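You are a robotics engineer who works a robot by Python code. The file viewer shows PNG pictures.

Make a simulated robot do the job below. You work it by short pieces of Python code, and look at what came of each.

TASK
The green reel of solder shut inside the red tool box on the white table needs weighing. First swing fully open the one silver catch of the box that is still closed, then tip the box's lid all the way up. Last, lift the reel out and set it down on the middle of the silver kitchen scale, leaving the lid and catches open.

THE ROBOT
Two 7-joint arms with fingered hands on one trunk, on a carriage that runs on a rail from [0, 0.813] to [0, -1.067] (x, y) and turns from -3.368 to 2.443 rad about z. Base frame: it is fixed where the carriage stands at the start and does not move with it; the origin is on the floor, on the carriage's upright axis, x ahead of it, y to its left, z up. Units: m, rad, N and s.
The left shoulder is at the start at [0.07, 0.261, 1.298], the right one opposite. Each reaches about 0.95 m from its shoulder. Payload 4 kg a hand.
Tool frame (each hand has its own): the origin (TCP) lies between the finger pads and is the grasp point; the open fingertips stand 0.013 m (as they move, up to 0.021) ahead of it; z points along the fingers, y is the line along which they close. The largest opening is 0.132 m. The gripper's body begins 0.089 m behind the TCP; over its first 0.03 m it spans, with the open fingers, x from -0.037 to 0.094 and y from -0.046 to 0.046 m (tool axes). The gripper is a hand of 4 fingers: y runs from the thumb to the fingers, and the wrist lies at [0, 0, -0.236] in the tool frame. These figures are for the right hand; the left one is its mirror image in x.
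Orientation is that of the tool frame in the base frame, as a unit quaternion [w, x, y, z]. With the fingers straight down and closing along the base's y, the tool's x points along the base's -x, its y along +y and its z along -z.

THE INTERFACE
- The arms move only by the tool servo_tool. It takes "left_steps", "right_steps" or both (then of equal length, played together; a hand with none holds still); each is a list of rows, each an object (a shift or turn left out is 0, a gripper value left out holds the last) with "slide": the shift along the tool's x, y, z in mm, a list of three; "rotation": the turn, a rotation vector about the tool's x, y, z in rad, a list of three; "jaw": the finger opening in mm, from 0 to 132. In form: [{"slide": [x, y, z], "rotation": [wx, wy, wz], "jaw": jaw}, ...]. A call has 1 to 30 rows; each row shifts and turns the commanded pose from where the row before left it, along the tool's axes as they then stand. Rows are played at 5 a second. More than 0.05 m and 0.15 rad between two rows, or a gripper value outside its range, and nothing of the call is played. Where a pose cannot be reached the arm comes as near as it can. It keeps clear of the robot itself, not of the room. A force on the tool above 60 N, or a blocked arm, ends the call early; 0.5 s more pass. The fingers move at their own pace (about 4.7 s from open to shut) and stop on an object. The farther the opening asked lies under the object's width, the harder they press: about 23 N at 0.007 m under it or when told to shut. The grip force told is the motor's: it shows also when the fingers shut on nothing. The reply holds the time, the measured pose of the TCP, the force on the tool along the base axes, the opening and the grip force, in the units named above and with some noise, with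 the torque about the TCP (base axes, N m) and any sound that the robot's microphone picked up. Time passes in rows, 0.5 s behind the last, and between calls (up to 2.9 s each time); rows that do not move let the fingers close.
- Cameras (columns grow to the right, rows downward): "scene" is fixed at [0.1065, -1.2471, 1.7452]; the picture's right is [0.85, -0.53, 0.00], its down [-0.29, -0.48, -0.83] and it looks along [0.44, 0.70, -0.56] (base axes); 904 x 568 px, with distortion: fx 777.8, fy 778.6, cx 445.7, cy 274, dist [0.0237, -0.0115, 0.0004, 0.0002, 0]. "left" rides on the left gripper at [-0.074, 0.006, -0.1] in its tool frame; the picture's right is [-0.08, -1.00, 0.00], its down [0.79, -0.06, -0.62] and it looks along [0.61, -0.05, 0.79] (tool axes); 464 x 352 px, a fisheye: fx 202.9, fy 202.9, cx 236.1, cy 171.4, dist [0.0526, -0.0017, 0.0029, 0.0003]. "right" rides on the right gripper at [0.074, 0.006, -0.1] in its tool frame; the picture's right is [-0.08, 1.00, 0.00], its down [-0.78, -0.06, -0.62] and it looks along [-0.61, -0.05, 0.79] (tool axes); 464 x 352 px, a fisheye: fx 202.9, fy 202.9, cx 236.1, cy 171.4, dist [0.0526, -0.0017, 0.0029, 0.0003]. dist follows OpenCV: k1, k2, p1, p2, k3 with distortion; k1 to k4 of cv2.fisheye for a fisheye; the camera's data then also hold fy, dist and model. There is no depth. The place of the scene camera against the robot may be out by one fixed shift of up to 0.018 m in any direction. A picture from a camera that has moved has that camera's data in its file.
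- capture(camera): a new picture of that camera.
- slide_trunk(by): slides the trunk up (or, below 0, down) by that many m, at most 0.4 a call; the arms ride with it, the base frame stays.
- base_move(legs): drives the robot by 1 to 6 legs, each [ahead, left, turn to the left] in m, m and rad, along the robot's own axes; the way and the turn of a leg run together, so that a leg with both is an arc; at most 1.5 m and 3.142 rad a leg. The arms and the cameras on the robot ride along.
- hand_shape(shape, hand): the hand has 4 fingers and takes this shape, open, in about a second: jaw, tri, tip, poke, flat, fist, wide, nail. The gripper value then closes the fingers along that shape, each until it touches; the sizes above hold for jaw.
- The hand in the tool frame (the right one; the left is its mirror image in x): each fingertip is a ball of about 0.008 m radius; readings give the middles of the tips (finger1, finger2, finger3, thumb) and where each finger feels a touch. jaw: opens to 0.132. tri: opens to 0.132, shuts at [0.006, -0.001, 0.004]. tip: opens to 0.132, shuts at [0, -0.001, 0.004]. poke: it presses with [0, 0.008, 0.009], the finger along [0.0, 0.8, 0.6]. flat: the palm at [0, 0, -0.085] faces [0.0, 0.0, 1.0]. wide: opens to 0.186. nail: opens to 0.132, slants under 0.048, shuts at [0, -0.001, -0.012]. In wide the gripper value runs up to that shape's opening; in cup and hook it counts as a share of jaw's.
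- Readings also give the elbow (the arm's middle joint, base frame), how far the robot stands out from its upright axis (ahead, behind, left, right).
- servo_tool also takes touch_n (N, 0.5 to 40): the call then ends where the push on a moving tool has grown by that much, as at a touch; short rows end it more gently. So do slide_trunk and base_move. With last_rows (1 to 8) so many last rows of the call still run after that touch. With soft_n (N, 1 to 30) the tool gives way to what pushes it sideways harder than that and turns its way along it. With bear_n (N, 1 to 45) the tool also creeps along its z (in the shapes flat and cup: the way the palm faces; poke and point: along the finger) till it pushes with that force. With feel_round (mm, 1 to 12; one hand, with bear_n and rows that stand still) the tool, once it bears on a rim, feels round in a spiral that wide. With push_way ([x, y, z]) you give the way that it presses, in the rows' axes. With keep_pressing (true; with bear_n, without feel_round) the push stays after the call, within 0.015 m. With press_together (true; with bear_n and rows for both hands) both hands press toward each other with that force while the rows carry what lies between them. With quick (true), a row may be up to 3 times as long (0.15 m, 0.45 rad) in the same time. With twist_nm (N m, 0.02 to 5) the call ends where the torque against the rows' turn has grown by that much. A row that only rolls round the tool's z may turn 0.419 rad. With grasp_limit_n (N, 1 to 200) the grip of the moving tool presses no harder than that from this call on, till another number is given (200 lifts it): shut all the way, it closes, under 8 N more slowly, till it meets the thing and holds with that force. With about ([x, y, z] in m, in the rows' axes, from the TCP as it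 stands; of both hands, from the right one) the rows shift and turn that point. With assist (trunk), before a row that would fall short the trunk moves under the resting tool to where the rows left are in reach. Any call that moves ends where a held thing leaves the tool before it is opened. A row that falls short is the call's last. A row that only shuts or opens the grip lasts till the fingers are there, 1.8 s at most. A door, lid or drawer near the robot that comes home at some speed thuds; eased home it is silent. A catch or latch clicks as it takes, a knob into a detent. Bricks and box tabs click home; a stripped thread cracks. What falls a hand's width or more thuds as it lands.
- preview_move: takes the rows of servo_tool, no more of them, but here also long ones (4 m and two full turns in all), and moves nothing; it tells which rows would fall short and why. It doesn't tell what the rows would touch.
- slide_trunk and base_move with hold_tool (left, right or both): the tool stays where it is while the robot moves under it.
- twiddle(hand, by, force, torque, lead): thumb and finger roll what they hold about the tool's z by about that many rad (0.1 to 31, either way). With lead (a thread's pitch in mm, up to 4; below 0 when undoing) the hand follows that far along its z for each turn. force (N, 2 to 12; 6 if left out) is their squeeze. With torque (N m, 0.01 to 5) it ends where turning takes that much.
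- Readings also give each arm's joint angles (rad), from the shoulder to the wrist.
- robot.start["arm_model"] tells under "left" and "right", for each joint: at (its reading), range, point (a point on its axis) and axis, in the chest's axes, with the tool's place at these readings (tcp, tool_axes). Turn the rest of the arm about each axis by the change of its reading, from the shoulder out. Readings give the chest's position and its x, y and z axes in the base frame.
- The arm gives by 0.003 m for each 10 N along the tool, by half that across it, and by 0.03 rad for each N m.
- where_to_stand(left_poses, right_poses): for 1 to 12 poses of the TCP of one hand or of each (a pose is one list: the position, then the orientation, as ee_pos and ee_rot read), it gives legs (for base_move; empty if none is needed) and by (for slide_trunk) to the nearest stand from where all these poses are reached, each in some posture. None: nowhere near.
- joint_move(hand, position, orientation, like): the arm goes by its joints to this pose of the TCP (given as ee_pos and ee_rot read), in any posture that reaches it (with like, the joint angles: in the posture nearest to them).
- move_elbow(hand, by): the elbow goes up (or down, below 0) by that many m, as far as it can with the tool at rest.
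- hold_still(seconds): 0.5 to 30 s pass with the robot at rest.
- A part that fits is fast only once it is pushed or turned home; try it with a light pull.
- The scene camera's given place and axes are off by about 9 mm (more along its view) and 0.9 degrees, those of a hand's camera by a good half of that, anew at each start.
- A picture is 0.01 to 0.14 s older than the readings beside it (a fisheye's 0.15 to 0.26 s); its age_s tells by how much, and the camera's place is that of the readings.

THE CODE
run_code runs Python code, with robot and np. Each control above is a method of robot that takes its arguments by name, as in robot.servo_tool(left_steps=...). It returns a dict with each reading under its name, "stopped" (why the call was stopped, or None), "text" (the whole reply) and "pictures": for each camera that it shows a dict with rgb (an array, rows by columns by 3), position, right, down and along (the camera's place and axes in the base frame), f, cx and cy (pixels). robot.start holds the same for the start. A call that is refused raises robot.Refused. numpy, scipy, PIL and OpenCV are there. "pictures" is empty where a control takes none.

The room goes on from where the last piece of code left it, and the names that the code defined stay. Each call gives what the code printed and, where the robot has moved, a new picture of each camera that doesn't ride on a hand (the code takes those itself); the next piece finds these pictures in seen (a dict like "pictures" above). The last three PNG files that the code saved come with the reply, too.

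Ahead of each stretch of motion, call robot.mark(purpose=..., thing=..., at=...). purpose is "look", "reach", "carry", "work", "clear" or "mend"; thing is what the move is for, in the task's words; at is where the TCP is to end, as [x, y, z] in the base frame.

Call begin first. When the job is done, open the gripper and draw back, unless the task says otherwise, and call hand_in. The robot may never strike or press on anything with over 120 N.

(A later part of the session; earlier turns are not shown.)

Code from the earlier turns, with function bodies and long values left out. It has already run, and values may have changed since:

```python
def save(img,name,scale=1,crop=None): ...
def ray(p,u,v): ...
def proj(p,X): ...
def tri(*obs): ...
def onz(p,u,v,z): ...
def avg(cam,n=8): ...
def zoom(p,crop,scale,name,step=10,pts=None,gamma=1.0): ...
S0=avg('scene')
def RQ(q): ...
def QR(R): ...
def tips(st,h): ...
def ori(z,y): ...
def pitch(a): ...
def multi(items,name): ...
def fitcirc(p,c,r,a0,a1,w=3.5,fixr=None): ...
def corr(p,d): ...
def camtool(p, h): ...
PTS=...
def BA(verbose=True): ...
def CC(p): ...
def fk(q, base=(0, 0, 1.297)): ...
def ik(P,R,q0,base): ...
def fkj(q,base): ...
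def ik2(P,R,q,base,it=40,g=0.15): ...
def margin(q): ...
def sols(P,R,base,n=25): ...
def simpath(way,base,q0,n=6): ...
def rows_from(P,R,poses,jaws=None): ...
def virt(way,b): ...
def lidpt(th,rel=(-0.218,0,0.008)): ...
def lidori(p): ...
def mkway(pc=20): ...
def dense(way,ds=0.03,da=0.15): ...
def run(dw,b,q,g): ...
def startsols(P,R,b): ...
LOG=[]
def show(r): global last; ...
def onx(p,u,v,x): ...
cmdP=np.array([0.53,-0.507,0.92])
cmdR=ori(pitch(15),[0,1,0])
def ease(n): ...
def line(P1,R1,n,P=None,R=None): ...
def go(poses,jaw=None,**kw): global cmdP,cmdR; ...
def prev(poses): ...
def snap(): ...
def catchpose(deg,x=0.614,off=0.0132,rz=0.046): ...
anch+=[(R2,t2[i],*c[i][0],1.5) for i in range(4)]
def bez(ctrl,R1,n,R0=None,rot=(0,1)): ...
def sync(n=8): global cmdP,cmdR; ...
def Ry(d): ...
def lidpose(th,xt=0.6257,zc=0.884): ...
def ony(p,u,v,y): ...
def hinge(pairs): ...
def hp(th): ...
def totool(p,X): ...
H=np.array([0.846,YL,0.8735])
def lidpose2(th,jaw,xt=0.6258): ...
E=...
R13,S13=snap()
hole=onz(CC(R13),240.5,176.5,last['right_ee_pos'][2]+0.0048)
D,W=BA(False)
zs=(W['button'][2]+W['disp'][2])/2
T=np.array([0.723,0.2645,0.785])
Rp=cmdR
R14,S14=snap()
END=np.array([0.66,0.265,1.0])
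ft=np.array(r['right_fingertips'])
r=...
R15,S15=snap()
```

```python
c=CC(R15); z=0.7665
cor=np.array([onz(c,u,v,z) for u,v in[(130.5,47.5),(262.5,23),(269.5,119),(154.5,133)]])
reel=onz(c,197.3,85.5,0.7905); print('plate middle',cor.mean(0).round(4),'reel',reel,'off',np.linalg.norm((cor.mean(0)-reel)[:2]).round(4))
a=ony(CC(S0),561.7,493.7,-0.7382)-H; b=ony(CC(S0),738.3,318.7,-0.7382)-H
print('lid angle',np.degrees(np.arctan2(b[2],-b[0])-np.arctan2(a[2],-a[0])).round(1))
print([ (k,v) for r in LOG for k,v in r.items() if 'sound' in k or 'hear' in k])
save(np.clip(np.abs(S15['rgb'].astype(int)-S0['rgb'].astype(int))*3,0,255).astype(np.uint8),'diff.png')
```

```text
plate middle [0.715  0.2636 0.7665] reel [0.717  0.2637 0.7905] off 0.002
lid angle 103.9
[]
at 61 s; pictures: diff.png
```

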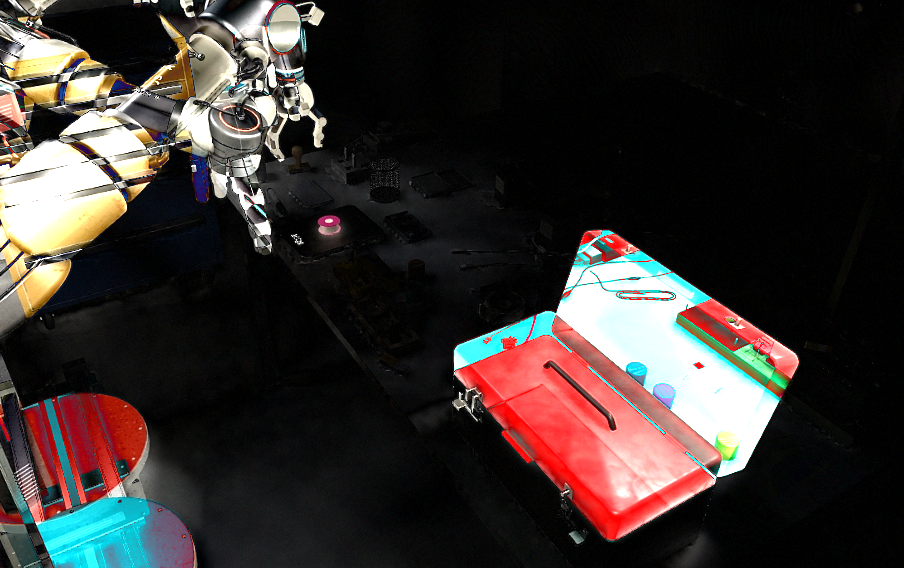

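Request:
hand_in()

```text
Handed in.
```

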